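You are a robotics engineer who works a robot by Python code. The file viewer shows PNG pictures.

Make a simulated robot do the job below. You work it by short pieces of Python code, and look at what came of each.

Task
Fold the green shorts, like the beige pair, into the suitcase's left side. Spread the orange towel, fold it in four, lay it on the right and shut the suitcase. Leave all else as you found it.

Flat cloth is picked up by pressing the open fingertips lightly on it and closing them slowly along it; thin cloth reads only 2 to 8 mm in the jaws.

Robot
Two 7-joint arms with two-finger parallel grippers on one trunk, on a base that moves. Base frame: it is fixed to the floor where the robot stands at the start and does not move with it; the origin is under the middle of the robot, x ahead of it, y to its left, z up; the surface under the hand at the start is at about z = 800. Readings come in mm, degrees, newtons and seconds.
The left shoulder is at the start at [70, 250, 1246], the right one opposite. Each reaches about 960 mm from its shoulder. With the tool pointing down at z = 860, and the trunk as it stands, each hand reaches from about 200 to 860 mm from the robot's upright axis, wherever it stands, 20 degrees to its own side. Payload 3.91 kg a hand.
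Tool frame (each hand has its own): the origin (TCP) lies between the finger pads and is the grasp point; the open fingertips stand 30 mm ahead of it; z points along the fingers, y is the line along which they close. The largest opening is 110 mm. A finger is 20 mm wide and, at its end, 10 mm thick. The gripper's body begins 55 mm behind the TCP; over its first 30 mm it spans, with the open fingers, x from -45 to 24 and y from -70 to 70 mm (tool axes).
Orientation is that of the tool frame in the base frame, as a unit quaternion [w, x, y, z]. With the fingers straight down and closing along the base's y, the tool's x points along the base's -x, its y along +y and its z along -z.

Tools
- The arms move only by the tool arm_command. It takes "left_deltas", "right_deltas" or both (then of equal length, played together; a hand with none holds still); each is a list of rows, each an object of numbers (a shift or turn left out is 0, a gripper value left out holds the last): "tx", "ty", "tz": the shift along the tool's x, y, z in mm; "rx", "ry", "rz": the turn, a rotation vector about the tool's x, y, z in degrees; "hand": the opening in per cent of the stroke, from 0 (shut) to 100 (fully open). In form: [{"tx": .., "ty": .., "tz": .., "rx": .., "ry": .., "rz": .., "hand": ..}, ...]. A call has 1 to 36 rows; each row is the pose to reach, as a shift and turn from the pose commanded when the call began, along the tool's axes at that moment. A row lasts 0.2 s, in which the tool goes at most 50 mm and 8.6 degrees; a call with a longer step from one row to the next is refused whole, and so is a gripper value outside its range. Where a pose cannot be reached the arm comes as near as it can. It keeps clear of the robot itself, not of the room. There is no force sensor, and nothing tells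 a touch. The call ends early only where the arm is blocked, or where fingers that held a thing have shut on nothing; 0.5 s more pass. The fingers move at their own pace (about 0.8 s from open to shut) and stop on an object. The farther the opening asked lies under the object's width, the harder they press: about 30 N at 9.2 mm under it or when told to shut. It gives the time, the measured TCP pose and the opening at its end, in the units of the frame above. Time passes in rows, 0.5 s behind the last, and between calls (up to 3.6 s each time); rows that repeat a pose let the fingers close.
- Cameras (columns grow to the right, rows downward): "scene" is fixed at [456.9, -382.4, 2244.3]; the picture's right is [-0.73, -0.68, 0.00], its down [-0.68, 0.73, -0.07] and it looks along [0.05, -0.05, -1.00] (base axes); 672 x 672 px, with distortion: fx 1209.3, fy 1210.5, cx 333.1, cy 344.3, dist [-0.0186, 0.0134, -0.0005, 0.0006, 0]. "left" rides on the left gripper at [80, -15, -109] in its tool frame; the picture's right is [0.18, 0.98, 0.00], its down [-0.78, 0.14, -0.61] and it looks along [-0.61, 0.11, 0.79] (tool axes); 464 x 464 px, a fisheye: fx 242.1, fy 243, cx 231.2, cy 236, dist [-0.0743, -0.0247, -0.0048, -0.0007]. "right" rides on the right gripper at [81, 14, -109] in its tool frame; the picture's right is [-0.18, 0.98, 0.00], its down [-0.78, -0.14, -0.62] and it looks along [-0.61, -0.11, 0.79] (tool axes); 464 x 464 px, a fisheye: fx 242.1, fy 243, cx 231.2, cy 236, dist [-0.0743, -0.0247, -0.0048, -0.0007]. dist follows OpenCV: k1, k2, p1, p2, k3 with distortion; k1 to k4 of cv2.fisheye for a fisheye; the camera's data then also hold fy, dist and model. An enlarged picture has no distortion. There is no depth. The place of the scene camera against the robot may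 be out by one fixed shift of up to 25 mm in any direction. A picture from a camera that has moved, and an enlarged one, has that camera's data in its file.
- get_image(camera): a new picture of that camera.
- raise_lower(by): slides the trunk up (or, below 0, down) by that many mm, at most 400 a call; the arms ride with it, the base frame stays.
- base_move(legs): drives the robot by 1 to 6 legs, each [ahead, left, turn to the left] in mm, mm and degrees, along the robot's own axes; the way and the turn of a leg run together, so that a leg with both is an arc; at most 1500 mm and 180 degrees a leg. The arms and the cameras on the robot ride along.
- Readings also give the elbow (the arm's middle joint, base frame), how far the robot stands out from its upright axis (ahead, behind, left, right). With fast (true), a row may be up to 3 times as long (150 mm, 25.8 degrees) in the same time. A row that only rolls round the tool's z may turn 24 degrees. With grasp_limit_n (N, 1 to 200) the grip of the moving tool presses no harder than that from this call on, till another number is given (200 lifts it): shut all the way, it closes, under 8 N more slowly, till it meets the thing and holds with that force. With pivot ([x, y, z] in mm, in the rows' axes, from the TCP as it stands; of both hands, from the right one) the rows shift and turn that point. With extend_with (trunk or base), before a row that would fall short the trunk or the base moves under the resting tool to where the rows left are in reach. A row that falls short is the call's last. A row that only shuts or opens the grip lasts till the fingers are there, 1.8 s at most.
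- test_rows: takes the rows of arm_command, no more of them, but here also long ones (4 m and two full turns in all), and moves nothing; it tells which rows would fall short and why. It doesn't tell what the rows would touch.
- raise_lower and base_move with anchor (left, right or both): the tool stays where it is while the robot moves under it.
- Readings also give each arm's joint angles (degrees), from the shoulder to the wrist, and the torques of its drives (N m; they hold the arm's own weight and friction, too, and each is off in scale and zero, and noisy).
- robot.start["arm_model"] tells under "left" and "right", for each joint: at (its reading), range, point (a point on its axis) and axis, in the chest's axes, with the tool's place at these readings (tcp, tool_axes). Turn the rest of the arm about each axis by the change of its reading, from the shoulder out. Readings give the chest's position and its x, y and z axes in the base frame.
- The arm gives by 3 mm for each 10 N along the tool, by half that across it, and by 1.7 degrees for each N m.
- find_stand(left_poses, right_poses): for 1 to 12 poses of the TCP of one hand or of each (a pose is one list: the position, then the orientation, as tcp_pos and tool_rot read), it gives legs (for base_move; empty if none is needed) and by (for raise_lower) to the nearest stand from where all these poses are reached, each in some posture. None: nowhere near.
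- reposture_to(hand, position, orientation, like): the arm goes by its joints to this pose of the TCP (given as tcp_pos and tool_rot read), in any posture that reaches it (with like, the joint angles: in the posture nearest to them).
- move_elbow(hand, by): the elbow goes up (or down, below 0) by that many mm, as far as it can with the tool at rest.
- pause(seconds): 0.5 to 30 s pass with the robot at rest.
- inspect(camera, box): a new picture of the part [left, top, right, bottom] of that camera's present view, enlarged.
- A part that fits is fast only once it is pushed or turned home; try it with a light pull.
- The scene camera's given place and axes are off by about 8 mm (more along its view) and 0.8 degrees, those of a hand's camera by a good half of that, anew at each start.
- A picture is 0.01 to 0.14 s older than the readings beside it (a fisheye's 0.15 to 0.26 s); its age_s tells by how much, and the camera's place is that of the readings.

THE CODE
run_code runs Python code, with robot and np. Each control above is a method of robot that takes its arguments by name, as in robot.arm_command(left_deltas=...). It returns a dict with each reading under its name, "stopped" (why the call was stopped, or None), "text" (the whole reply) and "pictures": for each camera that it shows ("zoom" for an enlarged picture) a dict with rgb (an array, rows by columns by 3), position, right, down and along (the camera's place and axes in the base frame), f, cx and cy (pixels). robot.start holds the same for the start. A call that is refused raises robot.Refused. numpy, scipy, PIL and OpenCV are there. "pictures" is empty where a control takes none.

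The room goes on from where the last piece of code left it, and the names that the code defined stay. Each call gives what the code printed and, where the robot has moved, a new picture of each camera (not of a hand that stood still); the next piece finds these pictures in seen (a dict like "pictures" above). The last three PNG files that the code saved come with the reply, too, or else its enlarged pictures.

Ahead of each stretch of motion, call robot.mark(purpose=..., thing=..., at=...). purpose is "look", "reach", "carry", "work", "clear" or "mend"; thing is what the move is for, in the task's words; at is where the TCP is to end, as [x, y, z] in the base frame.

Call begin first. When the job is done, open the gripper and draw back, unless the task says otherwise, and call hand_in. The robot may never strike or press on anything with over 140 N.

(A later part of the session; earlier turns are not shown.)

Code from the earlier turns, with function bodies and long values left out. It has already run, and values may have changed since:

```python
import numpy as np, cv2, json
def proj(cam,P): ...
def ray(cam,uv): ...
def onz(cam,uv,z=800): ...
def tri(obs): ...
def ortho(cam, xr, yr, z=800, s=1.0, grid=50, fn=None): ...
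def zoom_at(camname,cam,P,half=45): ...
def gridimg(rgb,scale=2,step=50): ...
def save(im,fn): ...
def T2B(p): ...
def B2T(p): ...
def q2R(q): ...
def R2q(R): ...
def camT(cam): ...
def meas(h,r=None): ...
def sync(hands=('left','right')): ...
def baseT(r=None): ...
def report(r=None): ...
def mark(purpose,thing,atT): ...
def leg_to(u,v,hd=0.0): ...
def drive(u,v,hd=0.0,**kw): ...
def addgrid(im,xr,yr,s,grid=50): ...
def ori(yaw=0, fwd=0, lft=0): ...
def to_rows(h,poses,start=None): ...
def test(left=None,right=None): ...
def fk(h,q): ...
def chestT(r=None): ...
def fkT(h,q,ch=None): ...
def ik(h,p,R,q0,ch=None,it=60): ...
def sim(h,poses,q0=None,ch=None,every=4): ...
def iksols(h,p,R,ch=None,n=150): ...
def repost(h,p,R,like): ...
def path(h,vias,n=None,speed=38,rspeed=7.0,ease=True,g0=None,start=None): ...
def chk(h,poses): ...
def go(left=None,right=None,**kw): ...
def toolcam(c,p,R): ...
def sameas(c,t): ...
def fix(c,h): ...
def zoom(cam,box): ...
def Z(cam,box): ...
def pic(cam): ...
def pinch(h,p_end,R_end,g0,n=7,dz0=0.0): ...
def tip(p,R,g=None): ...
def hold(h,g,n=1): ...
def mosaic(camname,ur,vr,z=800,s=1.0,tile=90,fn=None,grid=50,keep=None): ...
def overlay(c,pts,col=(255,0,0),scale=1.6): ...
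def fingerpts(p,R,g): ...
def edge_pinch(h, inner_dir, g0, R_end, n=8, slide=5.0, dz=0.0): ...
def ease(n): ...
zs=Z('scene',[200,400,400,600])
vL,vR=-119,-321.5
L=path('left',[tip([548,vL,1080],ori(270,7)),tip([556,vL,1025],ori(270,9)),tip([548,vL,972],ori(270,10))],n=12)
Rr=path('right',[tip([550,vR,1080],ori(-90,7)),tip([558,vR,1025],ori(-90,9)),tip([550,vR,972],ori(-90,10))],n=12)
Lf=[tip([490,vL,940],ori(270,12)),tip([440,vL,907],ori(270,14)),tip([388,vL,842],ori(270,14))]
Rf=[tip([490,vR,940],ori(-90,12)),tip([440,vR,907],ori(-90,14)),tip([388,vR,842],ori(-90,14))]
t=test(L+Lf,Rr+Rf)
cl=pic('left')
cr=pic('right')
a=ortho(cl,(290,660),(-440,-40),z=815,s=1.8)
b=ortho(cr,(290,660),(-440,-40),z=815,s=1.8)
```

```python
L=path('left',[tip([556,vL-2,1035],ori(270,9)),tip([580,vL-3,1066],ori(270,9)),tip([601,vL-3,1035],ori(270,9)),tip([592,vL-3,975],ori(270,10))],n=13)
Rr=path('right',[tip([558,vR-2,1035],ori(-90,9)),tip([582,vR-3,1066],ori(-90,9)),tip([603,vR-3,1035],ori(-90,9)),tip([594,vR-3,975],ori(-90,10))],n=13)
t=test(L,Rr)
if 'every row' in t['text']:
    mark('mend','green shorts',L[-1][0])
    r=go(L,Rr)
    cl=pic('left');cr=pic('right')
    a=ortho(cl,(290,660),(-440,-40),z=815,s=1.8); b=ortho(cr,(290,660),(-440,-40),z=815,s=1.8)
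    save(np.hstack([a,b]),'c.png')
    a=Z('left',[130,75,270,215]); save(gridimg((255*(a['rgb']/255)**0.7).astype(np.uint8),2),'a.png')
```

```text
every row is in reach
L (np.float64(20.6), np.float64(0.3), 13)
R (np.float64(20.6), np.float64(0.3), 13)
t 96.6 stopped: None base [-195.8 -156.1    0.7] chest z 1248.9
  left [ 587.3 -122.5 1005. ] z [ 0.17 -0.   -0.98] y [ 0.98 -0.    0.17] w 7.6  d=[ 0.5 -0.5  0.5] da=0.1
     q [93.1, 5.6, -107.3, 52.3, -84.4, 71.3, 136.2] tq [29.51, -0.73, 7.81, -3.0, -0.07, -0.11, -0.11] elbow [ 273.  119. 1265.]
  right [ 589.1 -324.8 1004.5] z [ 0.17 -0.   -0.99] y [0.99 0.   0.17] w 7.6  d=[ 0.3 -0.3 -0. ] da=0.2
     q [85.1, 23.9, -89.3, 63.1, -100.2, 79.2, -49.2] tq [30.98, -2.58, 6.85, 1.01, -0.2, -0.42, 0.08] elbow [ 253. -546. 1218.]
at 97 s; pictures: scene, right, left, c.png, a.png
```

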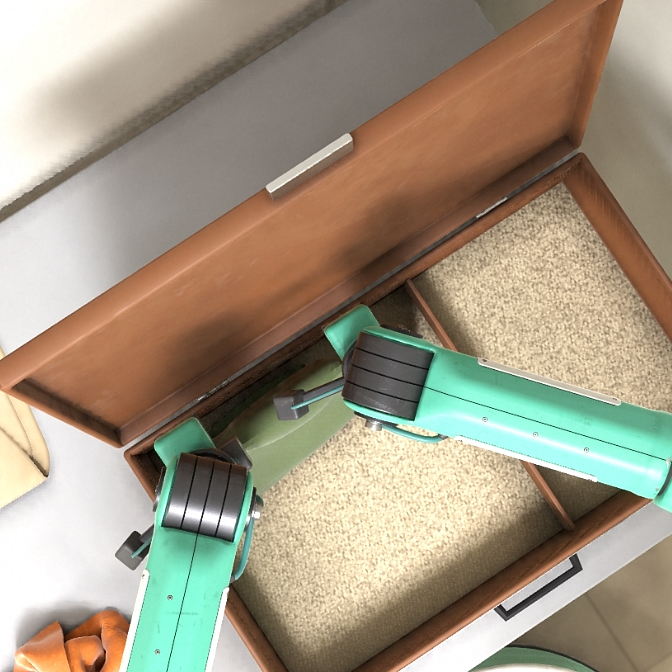

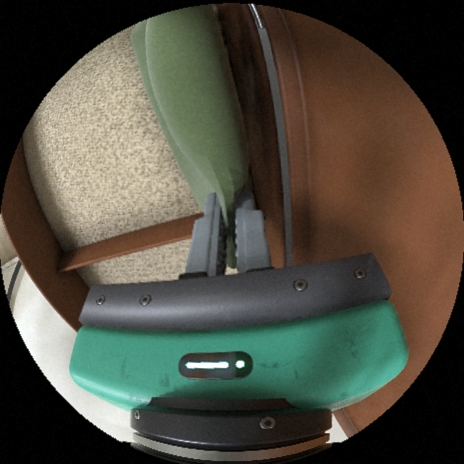

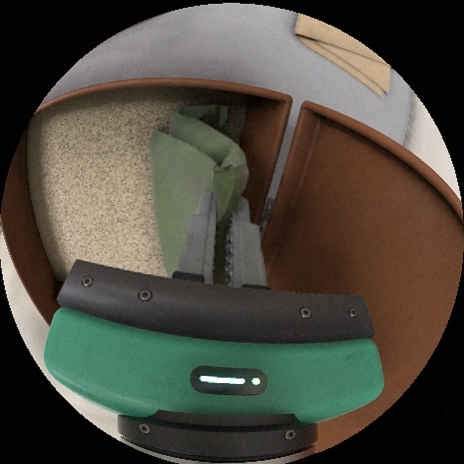

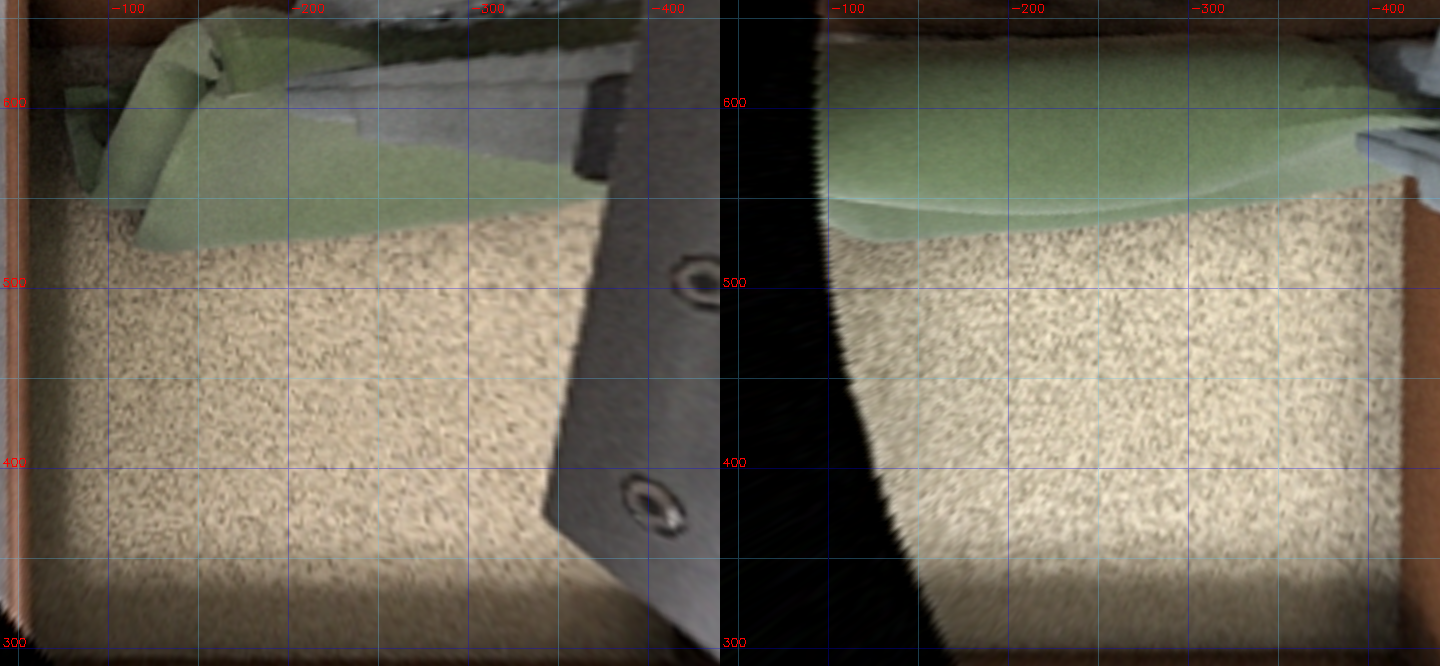

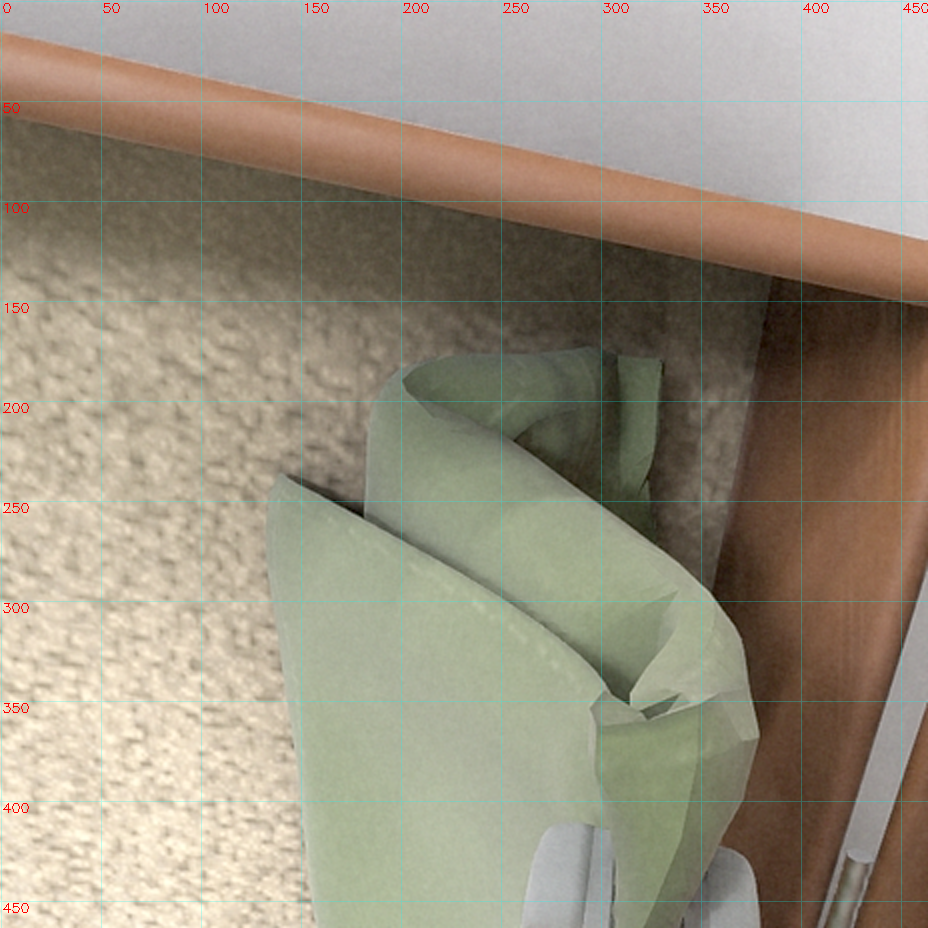

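```python
arc=[(535,975,12),(480,963,14),(432,932,14),(392,888,11),(369,848,7)]
L=path('left',[tip([u,vL-3,z],ori(270,t)) for u,z,t in arc],n=16)
Rr=path('right',[tip([u+2,vR-3,z],ori(-90,t)) for u,z,t in arc],n=16)
t=test(L,Rr); sim('right',Rr,every=16)
if 'every row' in t['text']:
    mark('carry','green shorts',L[-1][0])
    r=go(L,Rr)
    save(mosaic('scene',(270,670),(-460,-30),z=820,s=2,tile=250),'a.png')
```

```text
every row is in reach
right 15 [ 367. -324.  878.] [  74.   41.  -97.  105. -113.   74.  -21.] err 0.0 0.0 elbow [ 187. -647. 1159.]
L (np.float64(19.9), np.float64(1.7), 16)
R (np.float64(19.9), np.float64(1.7), 16)
t 101.1 stopped: None base [-195.8 -156.1    0.7] chest z 1248.7
  left [ 366.  -122.7  878.2] z [ 0.13  0.   -0.99] y [ 0.99 -0.    0.13] w 7.6  d=[ 0.6 -0.7  0.4] da=0.4
     q [85.9, 18.7, -112.1, 96.8, -105.2, 66.2, 172.8] tq [22.93, -0.3, 8.9, 0.06, 0.04, -0.15, -0.08] elbow [ 256.  209. 1214.]
  right [ 367.6 -325.   878. ] z [ 0.12 -0.   -0.99] y [0.99 0.   0.12] w 7.6  d=[ 0.2 -0.5  0.2] da=0.2
     q [74.3, 40.7, -97.3, 105.2, -113.6, 74.1, -20.5] tq [22.56, -0.53, 7.31, 2.43, -0.01, -0.16, -0.03] elbow [ 186. -648. 1161.]
at 101 s; pictures: scene, right, left, a.png
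```

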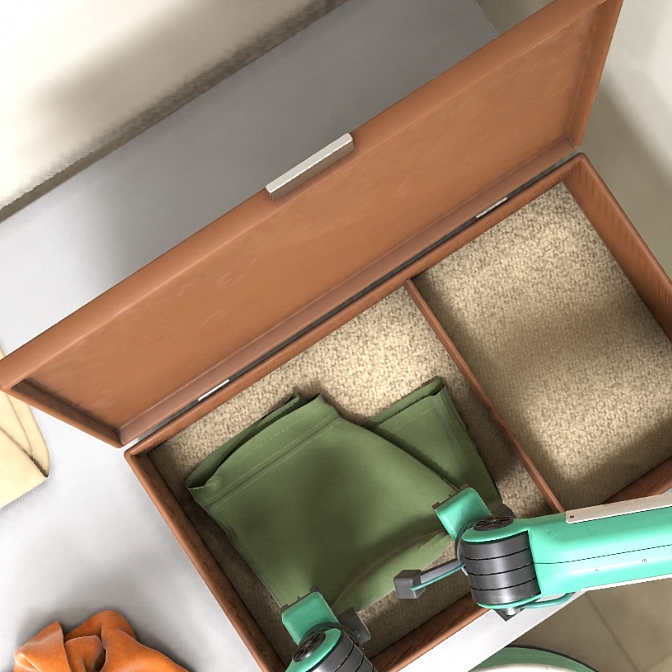

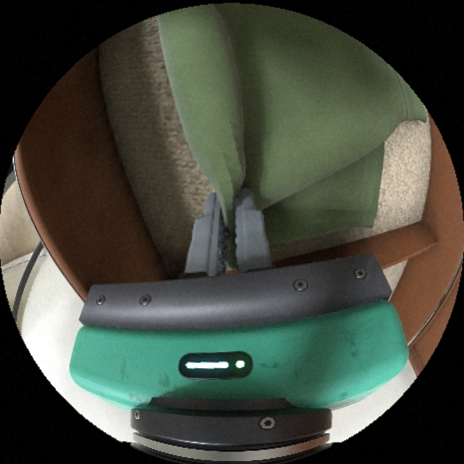

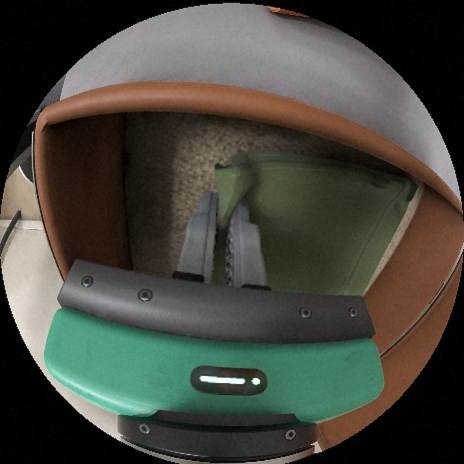

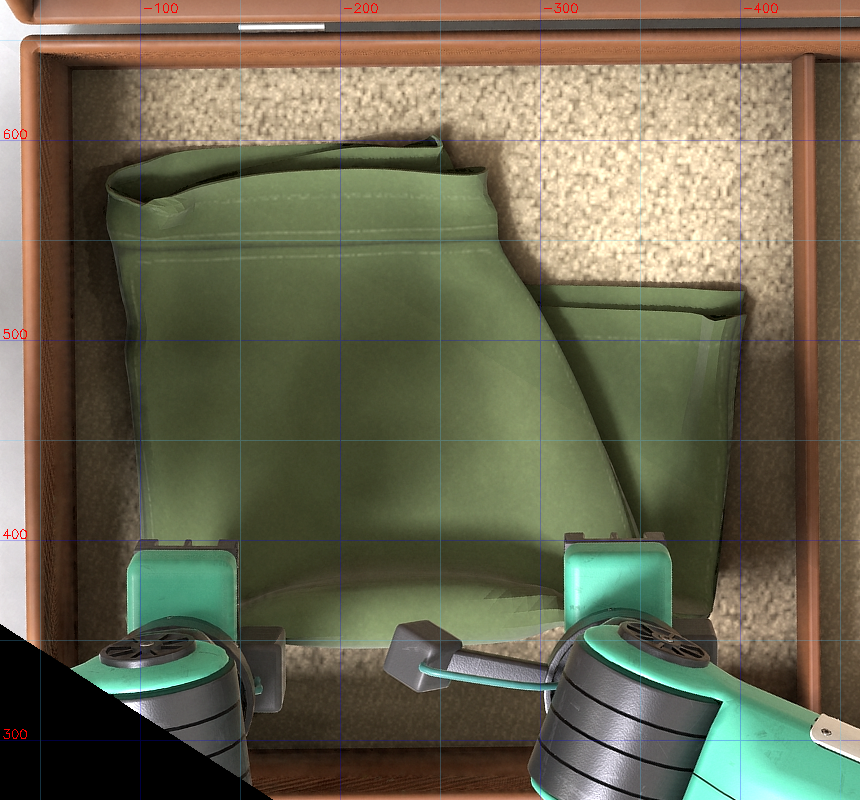

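```python
L=hold('left',18)+hold('left',30)+path('left',[tip([352,vL-3,853],ori(270,1),30),tip([350,vL-3,900],ori(266,0),40),tip([400,-90,1000],ori(235,0),50),tip([450,-20,1080],ori(190,0),56)],n=16,g0=30)
Rr=hold('right',18)+hold('right',30)+path('right',[tip([354,vR-3,853],ori(-90,1),30),tip([352,vR-3,900],ori(-90,0),40),tip([400,-320,1000],ori(-90,0),50),tip([450,-310,1080],ori(-90,0),56)],n=16,g0=30)
print(chk('left',L),chk('right',Rr))
t=test(L,Rr)
if 'every row' in t['text']:
    mark('clear','green shorts',L[-1][0])
    r=go(L,Rr)
    save(mosaic('scene',(270,670),(-460,-30),z=820,s=2,tile=250),'a.png')
```

```text
(np.float64(39.0), np.float64(6.4), 18) (np.float64(22.6), np.float64(3.0), 18)
every row is in reach
L (np.float64(39.0), np.float64(6.4), 18)
R (np.float64(22.6), np.float64(3.0), 18)
t 110.5 stopped: None base [-195.8 -156.1    0.7] chest z 1248.6
  left [ 450.5  -19.7 1110.4] z [ 0.  0. -1.] y [ 0.18 -0.98 -0.  ] w 56.8  d=[0.5 0.3 0.4] da=0.3
     q [100.6, 29.6, -97.5, 87.7, -81.2, 88.0, 66.8] tq [24.56, -1.17, 9.56, -2.05, -0.07, -0.05, -0.03] elbow [ 224.  279. 1312.]
  right [ 450.  -309.6 1110.4] z [-0. -0. -1.] y [ 1.  0. -0.] w 56.6  d=[-0.   0.4  0.4] da=0.3
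     q [92.8, 33.6, -86.0, 89.5, -87.8, 95.5, -33.4] tq [26.51, -3.14, 7.87, -0.17, -0.08, -0.29, 0.08] elbow [ 226. -606. 1267.]
at 111 s; pictures: scene, right, left, a.png
```

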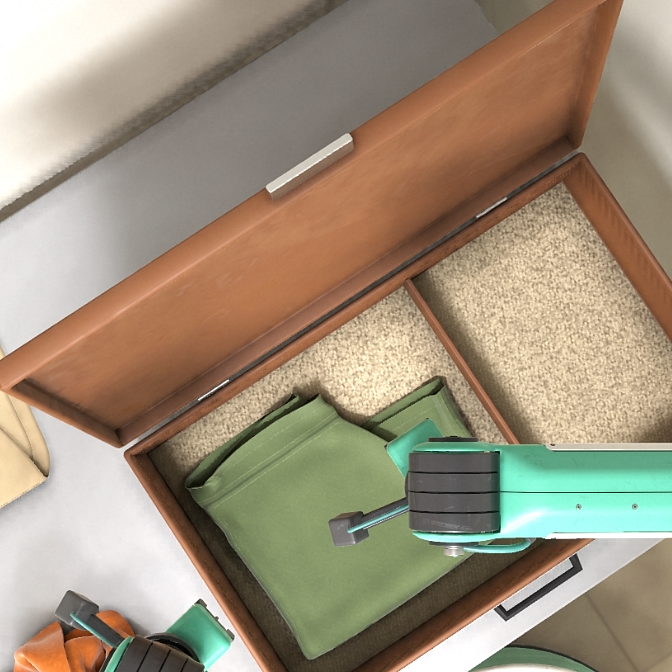

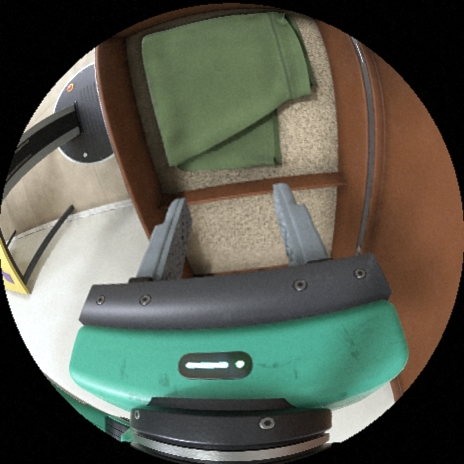

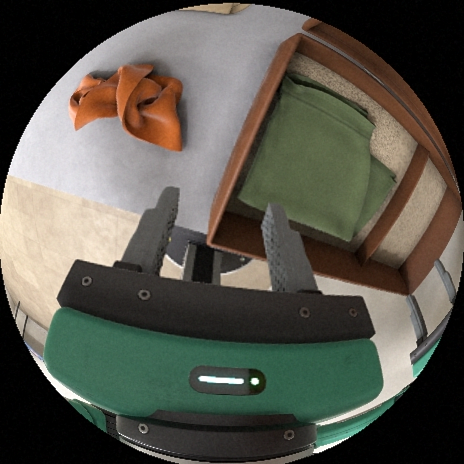

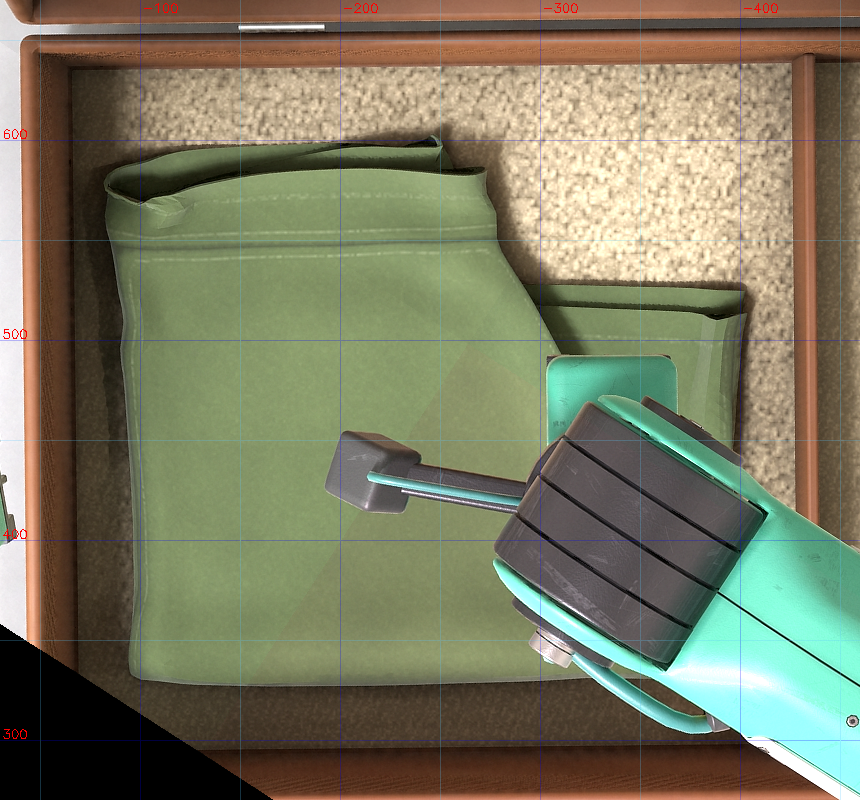

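```python
tA=Z('left',[62,45,192,175]); tS=Z('scene',[10,590,210,672]) 
mark('reach','orange towel',[495,380,1110])
r=drive(-150,230,0)
cl=pic('left');cr=pic('right')
def zoomP(camname,P,half):
    c=pic(camname); uv=proj(c,np.array(P,float)); n=c['rgb'].shape[0]
    l=np.clip(uv[0]-half,0,n-2*half); t=np.clip(uv[1]-half,0,n-2*half); return Z(camname,[l,t,l+2*half,t+2*half])
tB=zoomP('left',[460,180,830],75); tC=zoomP('right',[460,180,830],90)
def bright(rgb,g=0.75): return (255*(rgb/255.)**g).astype(np.uint8)
save(gridimg(bright(tA['rgb']),2),'a.png'); save(gridimg(bright(tB['rgb']),2),'b.png'); save(gridimg(bright(tC['rgb']),2),'c.png')
```

```text
leg [48.2, 385.8, -0.7]
t 113.4 stopped: None base [-1.450e+02  2.219e+02 -2.000e-01] chest z 1248.7
  left [ 500.3  351.2 1110. ] z [ 0.  0. -1.] y [ 0.16 -0.99 -0.  ] w 56.8  d=[0. 0. 0.] da=0.0
     q [100.6, 29.6, -97.5, 87.7, -81.2, 88.0, 66.8] tq [24.56, -0.48, 9.55, -1.85, -0.01, -0.08, -0.07] elbow [ 279.  652. 1312.]
  right [ 495.1   60.8 1110.5] z [ 0. -0. -1.] y [ 1.   -0.01  0.  ] w 56.6  d=[0. 0. 0.] da=0.0
     q [92.8, 33.6, -86.1, 89.7, -88.1, 95.4, -33.3] tq [26.17, -3.09, 8.1, -0.21, -0.06, -0.25, 0.08] elbow [ 265. -233. 1267.]
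at 113 s; pictures: scene, right, left, a.png, b.png, c.png
```

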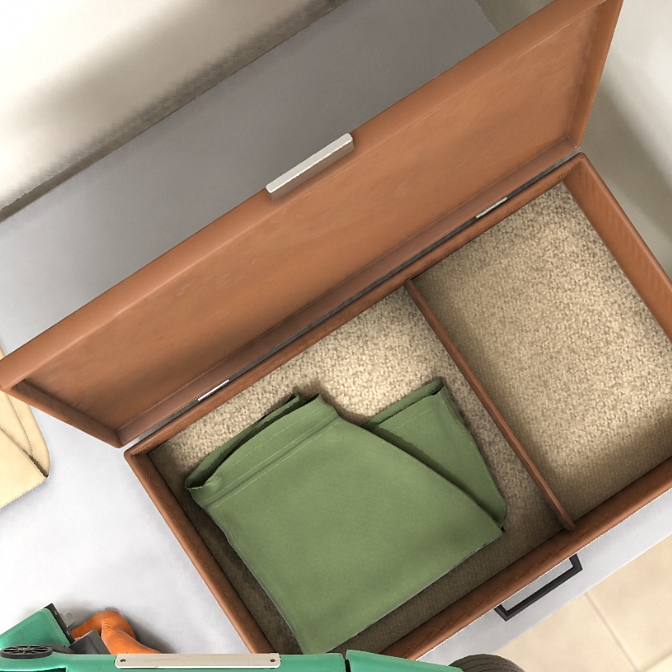

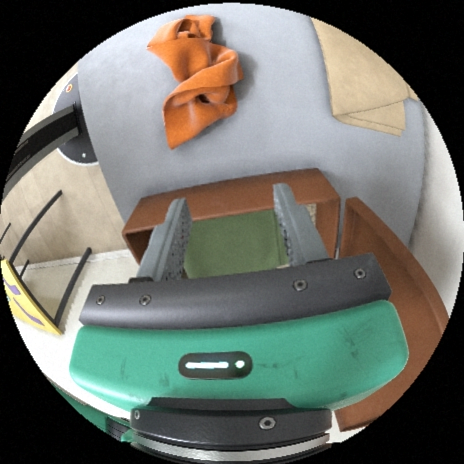

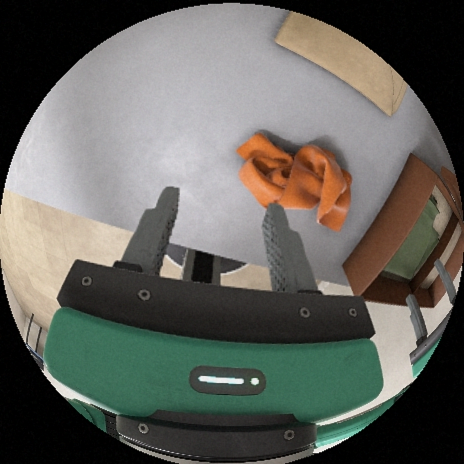

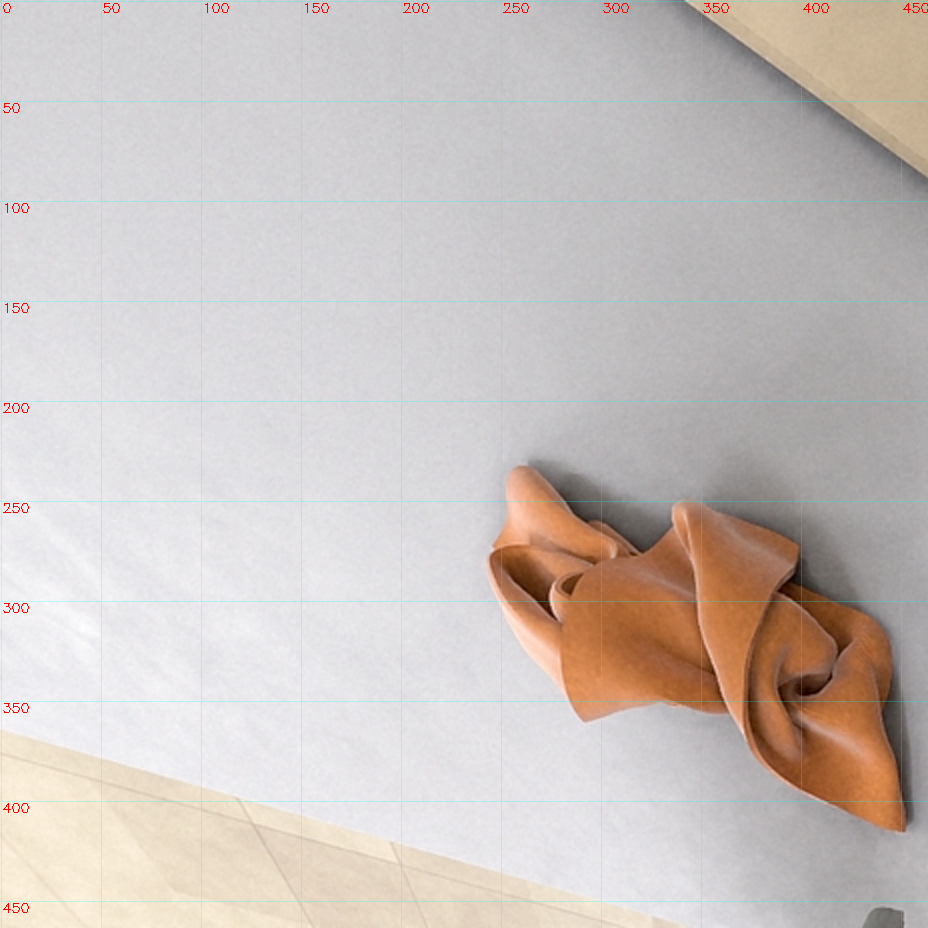

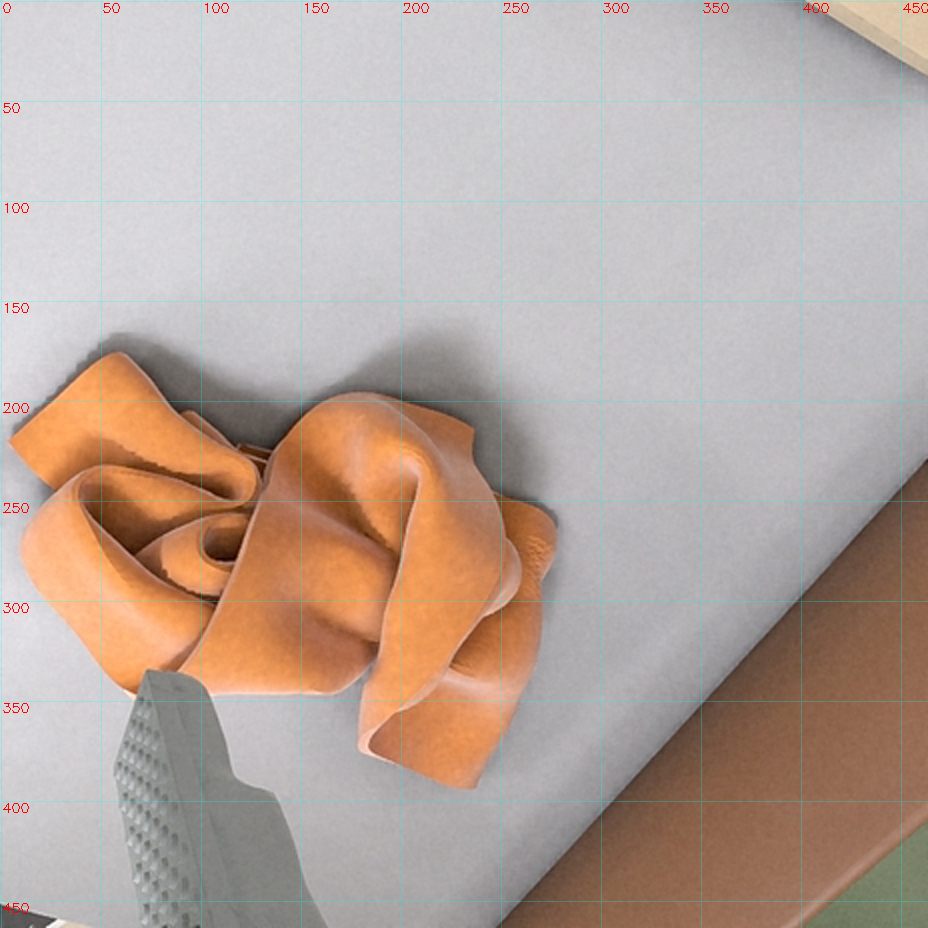

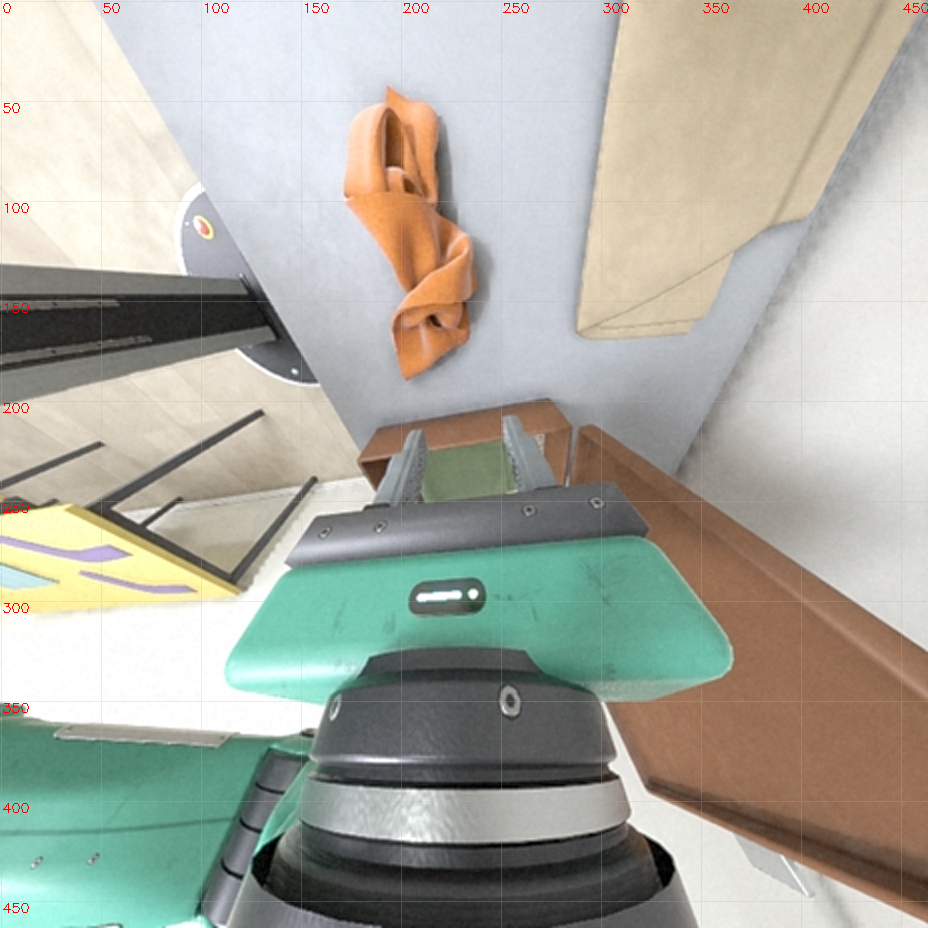

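```python
z1=Z('left',[232,125,302,195]); z2=Z('left',[288,140,358,210]); z3=Z('left',[295,175,365,245])
z4=Z('right',[160,80,240,160]); z5=Z('right',[145,10,225,90]); z6=Z('right',[180,35,255,110])
save(np.hstack([gridimg(bright(z1['rgb']),1.8),gridimg(bright(z2['rgb']),1.8)]),'a.png')
save(np.hstack([gridimg(bright(z3['rgb']),1.8),gridimg(bright(z4['rgb']),1.8)]),'b.png')
save(np.hstack([gridimg(bright(z5['rgb']),1.8),gridimg(bright(z6['rgb']),1.8)]),'c.png')
```

```text
at 113 s; pictures: a.png, b.png, c.png
```

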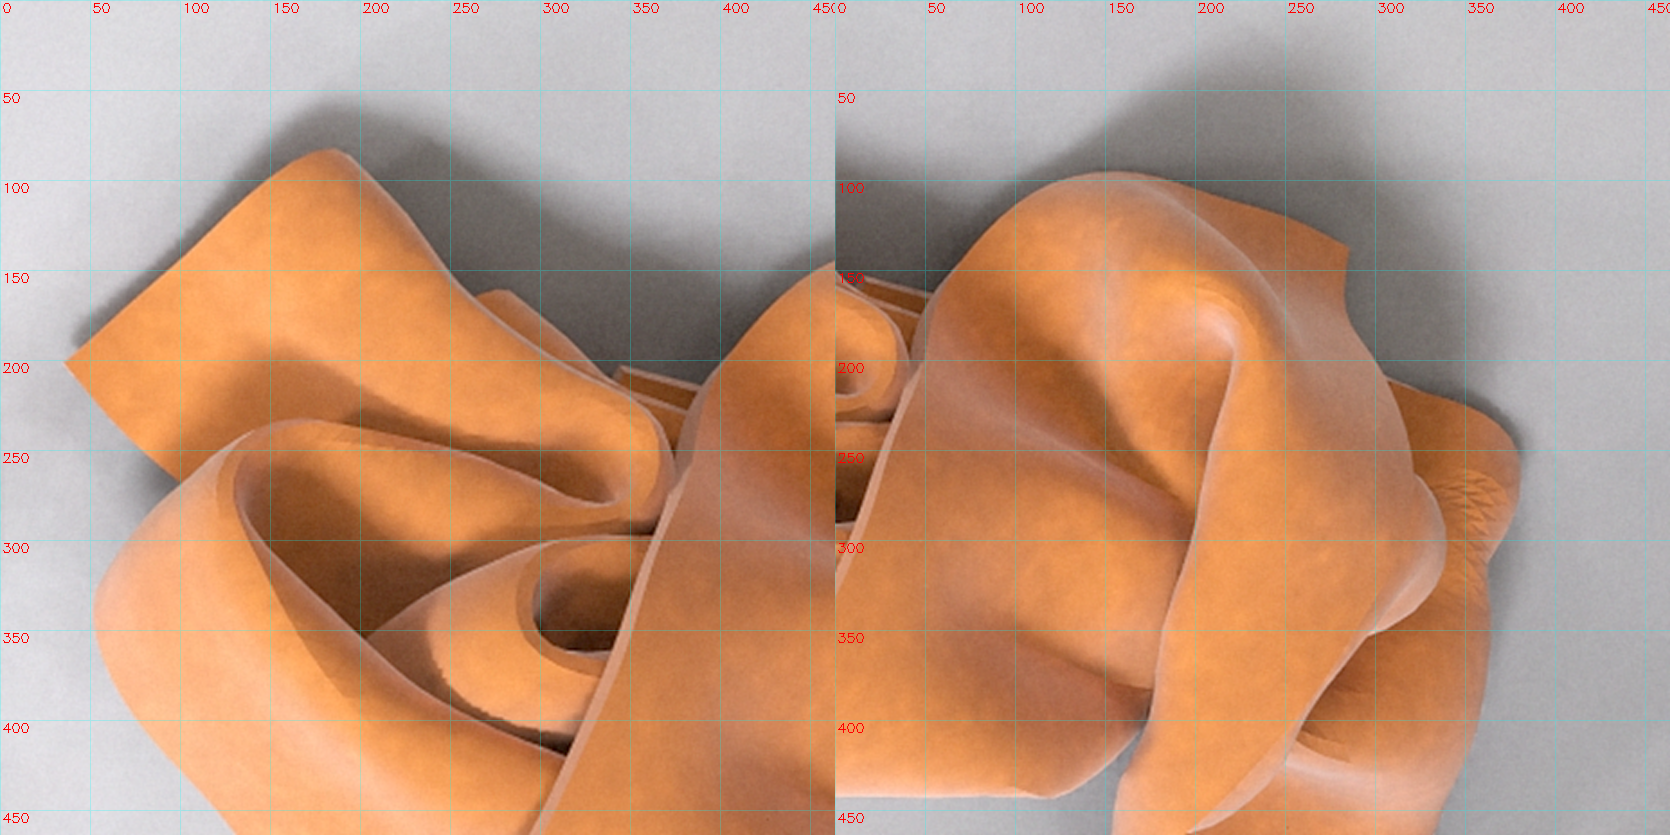

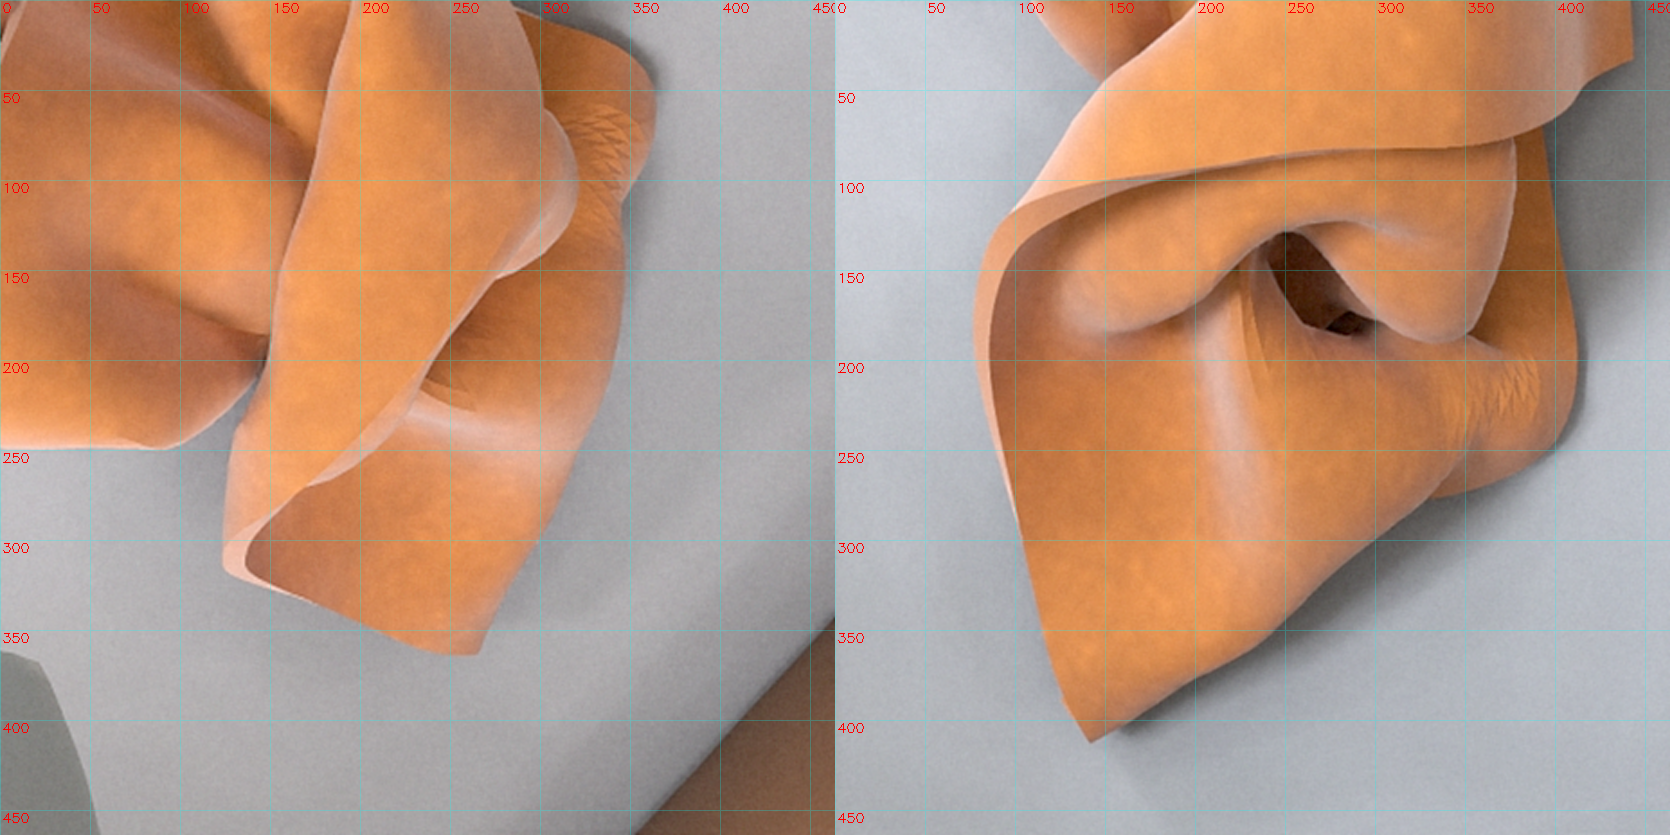

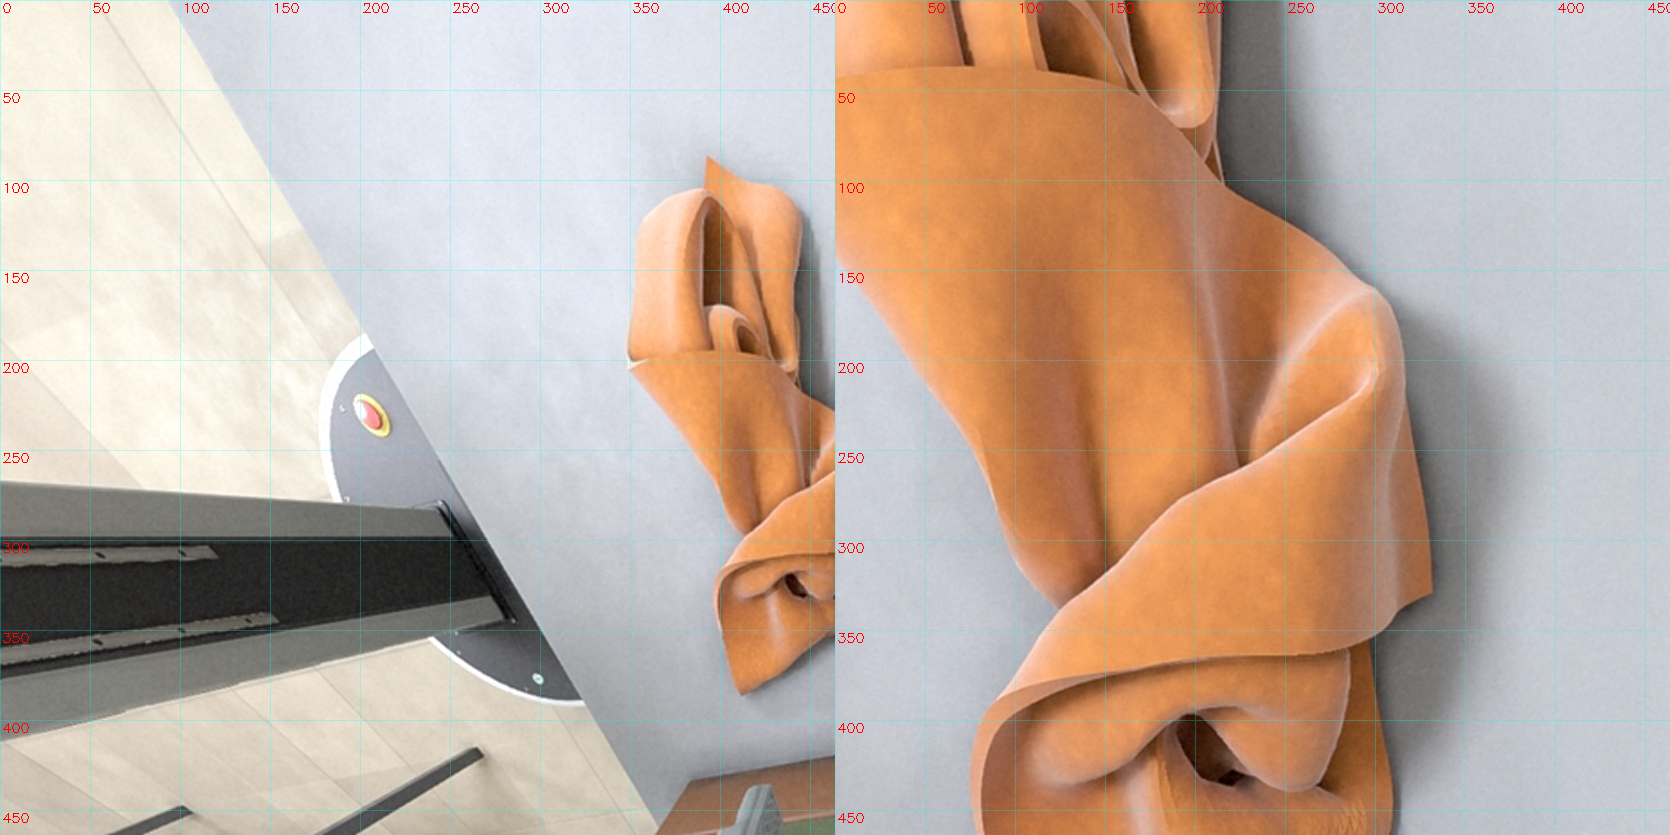

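```python
B=tri([(z2,(285.5,138)),(z6,(332,329)),(tA,(398,271))]); print('B',B)
C=tri([(z1,(36,202)),(z5,(393,86))]); print('C',C)
print('A',tri([(z3,(266,363)),(z4,(142,412)),(tA,(452,415))]))
print('D',tri([(z5,(349,204)),(tA,(292,360))]))
print('hem hump near C',tri([(z1,(185,83)),(tA,(260,232))]))
print('B rise',tri([(z2,(283,163)),(z6,(313,339))]))
print('ridge',tri([(z2,(222,190)),(z6,(300,205)),(tA,(342,256))]))
print('loop',tri([(z1,(131,262)),(z5,(393,109)),(tA,(247,277))]))
print('S bend',tri([(z1,(345,265)),(z6,(197,62)),(tA,(308,274))]))
a=mosaic('left',(360,580),(20,350),z=806,s=3.0,tile=70,grid=25); save(bright(a),'a.png')
b=mosaic('right',(360,580),(20,350),z=806,s=3.0,tile=70,grid=25); save(bright(b),'b.png')
```

```text
B (array([529.6, 143.7, 805.2]), array([3.2, 4.5, 1.8]))
C (array([463.2, 322.2, 805.9]), array([3.6, 3.6]))
A (array([382.2,  40.9, 816.4]), array([3. , 3.1, 1.3]))
D (array([402.3, 238.6, 874.6]), array([1.3, 1.3]))
hem hump near C (array([507.2, 295.1, 811.5]), array([0.2, 0.2]))
B rise (array([520.6, 138.6, 801.2]), array([1.8, 1.8]))
ridge (array([519. , 183.4, 859.3]), array([5.5, 4.2, 1.4]))
loop (array([464.1, 295.4, 841.6]), array([1.1, 1.9, 0.8]))
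S bend (array([487.6, 233.4, 835.4]), array([6.5, 4.3, 2.5]))
at 113 s; pictures: a.png, b.png
```

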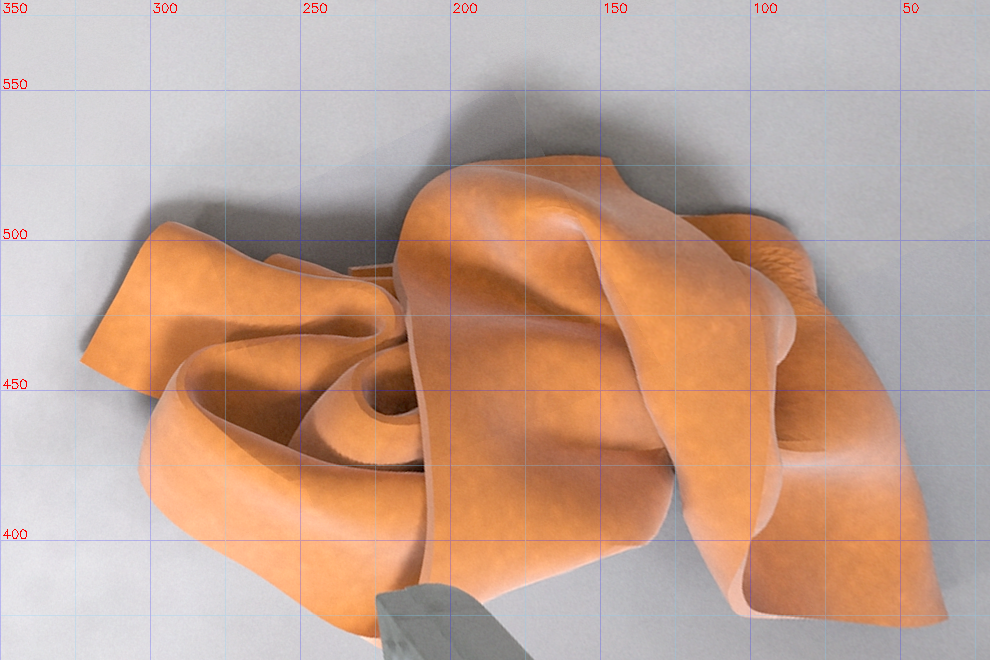

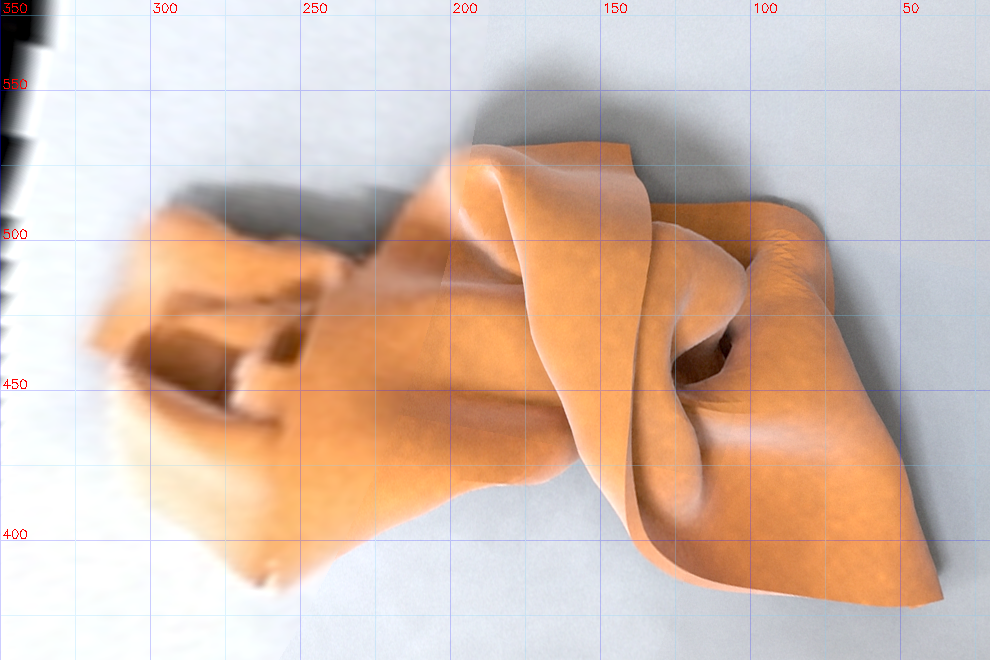

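```python
hC=np.array([0.853,-0.523,0]); nC=np.array([-0.523,-0.853,0])
OC=ori(238.5,-4.6,-11.3); OB=ori(-180,-15,2)
pC=np.array([461.5,322.5,802])+hC*15+nC*12.5; pB=np.array([518,156,802.])
L=path('left',[tip(pC-nC*35+[0,0,130],ori(225,-4,-9),48),tip(pC-nC*14+[0,0,50],OC,46)],n=14)
Rr=path('right',[tip(pB+[25,-35,170],ori(-150,-10,0),44),tip(pB+[34,0,58],OB,40)],n=14)
print(chk('left',L),chk('right',Rr))
t=test(L+[tip(pC,OC)],Rr+[tip(pB,OB)])
if 'every row' in t['text']:
    mark('reach','orange towel',L[-1][0])
    r=go(L,Rr)
    a=Z('left',[150,110,310,270]); b=Z('right',[150,130,310,290])
    save(np.hstack([overlay(a,fingerpts(pC,OC,46)),overlay(b,fingerpts(pB,OB,40))]),'a.png')
```

```text
(np.float64(23.9), np.float64(4.3), 14) (np.float64(31.1), np.float64(7.4), 14)
every row is in reach
L (np.float64(23.9), np.float64(4.3), 14)
R (np.float64(31.1), np.float64(7.4), 14)
t 116.6 stopped: None base [-1.450e+02  2.219e+02 -2.000e-01] chest z 1249.4
  left [477.  321.4 881. ] z [-0.08 -0.2  -0.98] y [ 0.85 -0.52  0.04] w 47.6  d=[-0.5 -0.4 -0.3] da=0.2
     q [80.6, 28.4, -102.8, 83.9, -86.2, 65.1, 112.5] tq [24.88, 0.47, 8.98, 0.31, 0.17, -0.12, -0.03] elbow [ 283.  645. 1186.]
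  right [559.1 154.7 888.6] z [-0.26  0.03 -0.97] y [-0.   -1.   -0.03] w 40.7  d=[-0.7 -0.3 -0.4] da=0.1
     q [76.2, 8.2, -91.5, 46.9, -87.0, 88.4, 38.0] tq [30.55, -2.67, 4.96, 1.21, 0.05, -0.17, 0.04] elbow [ 310.  -66. 1154.]
at 117 s; pictures: scene, right, left, a.png
```

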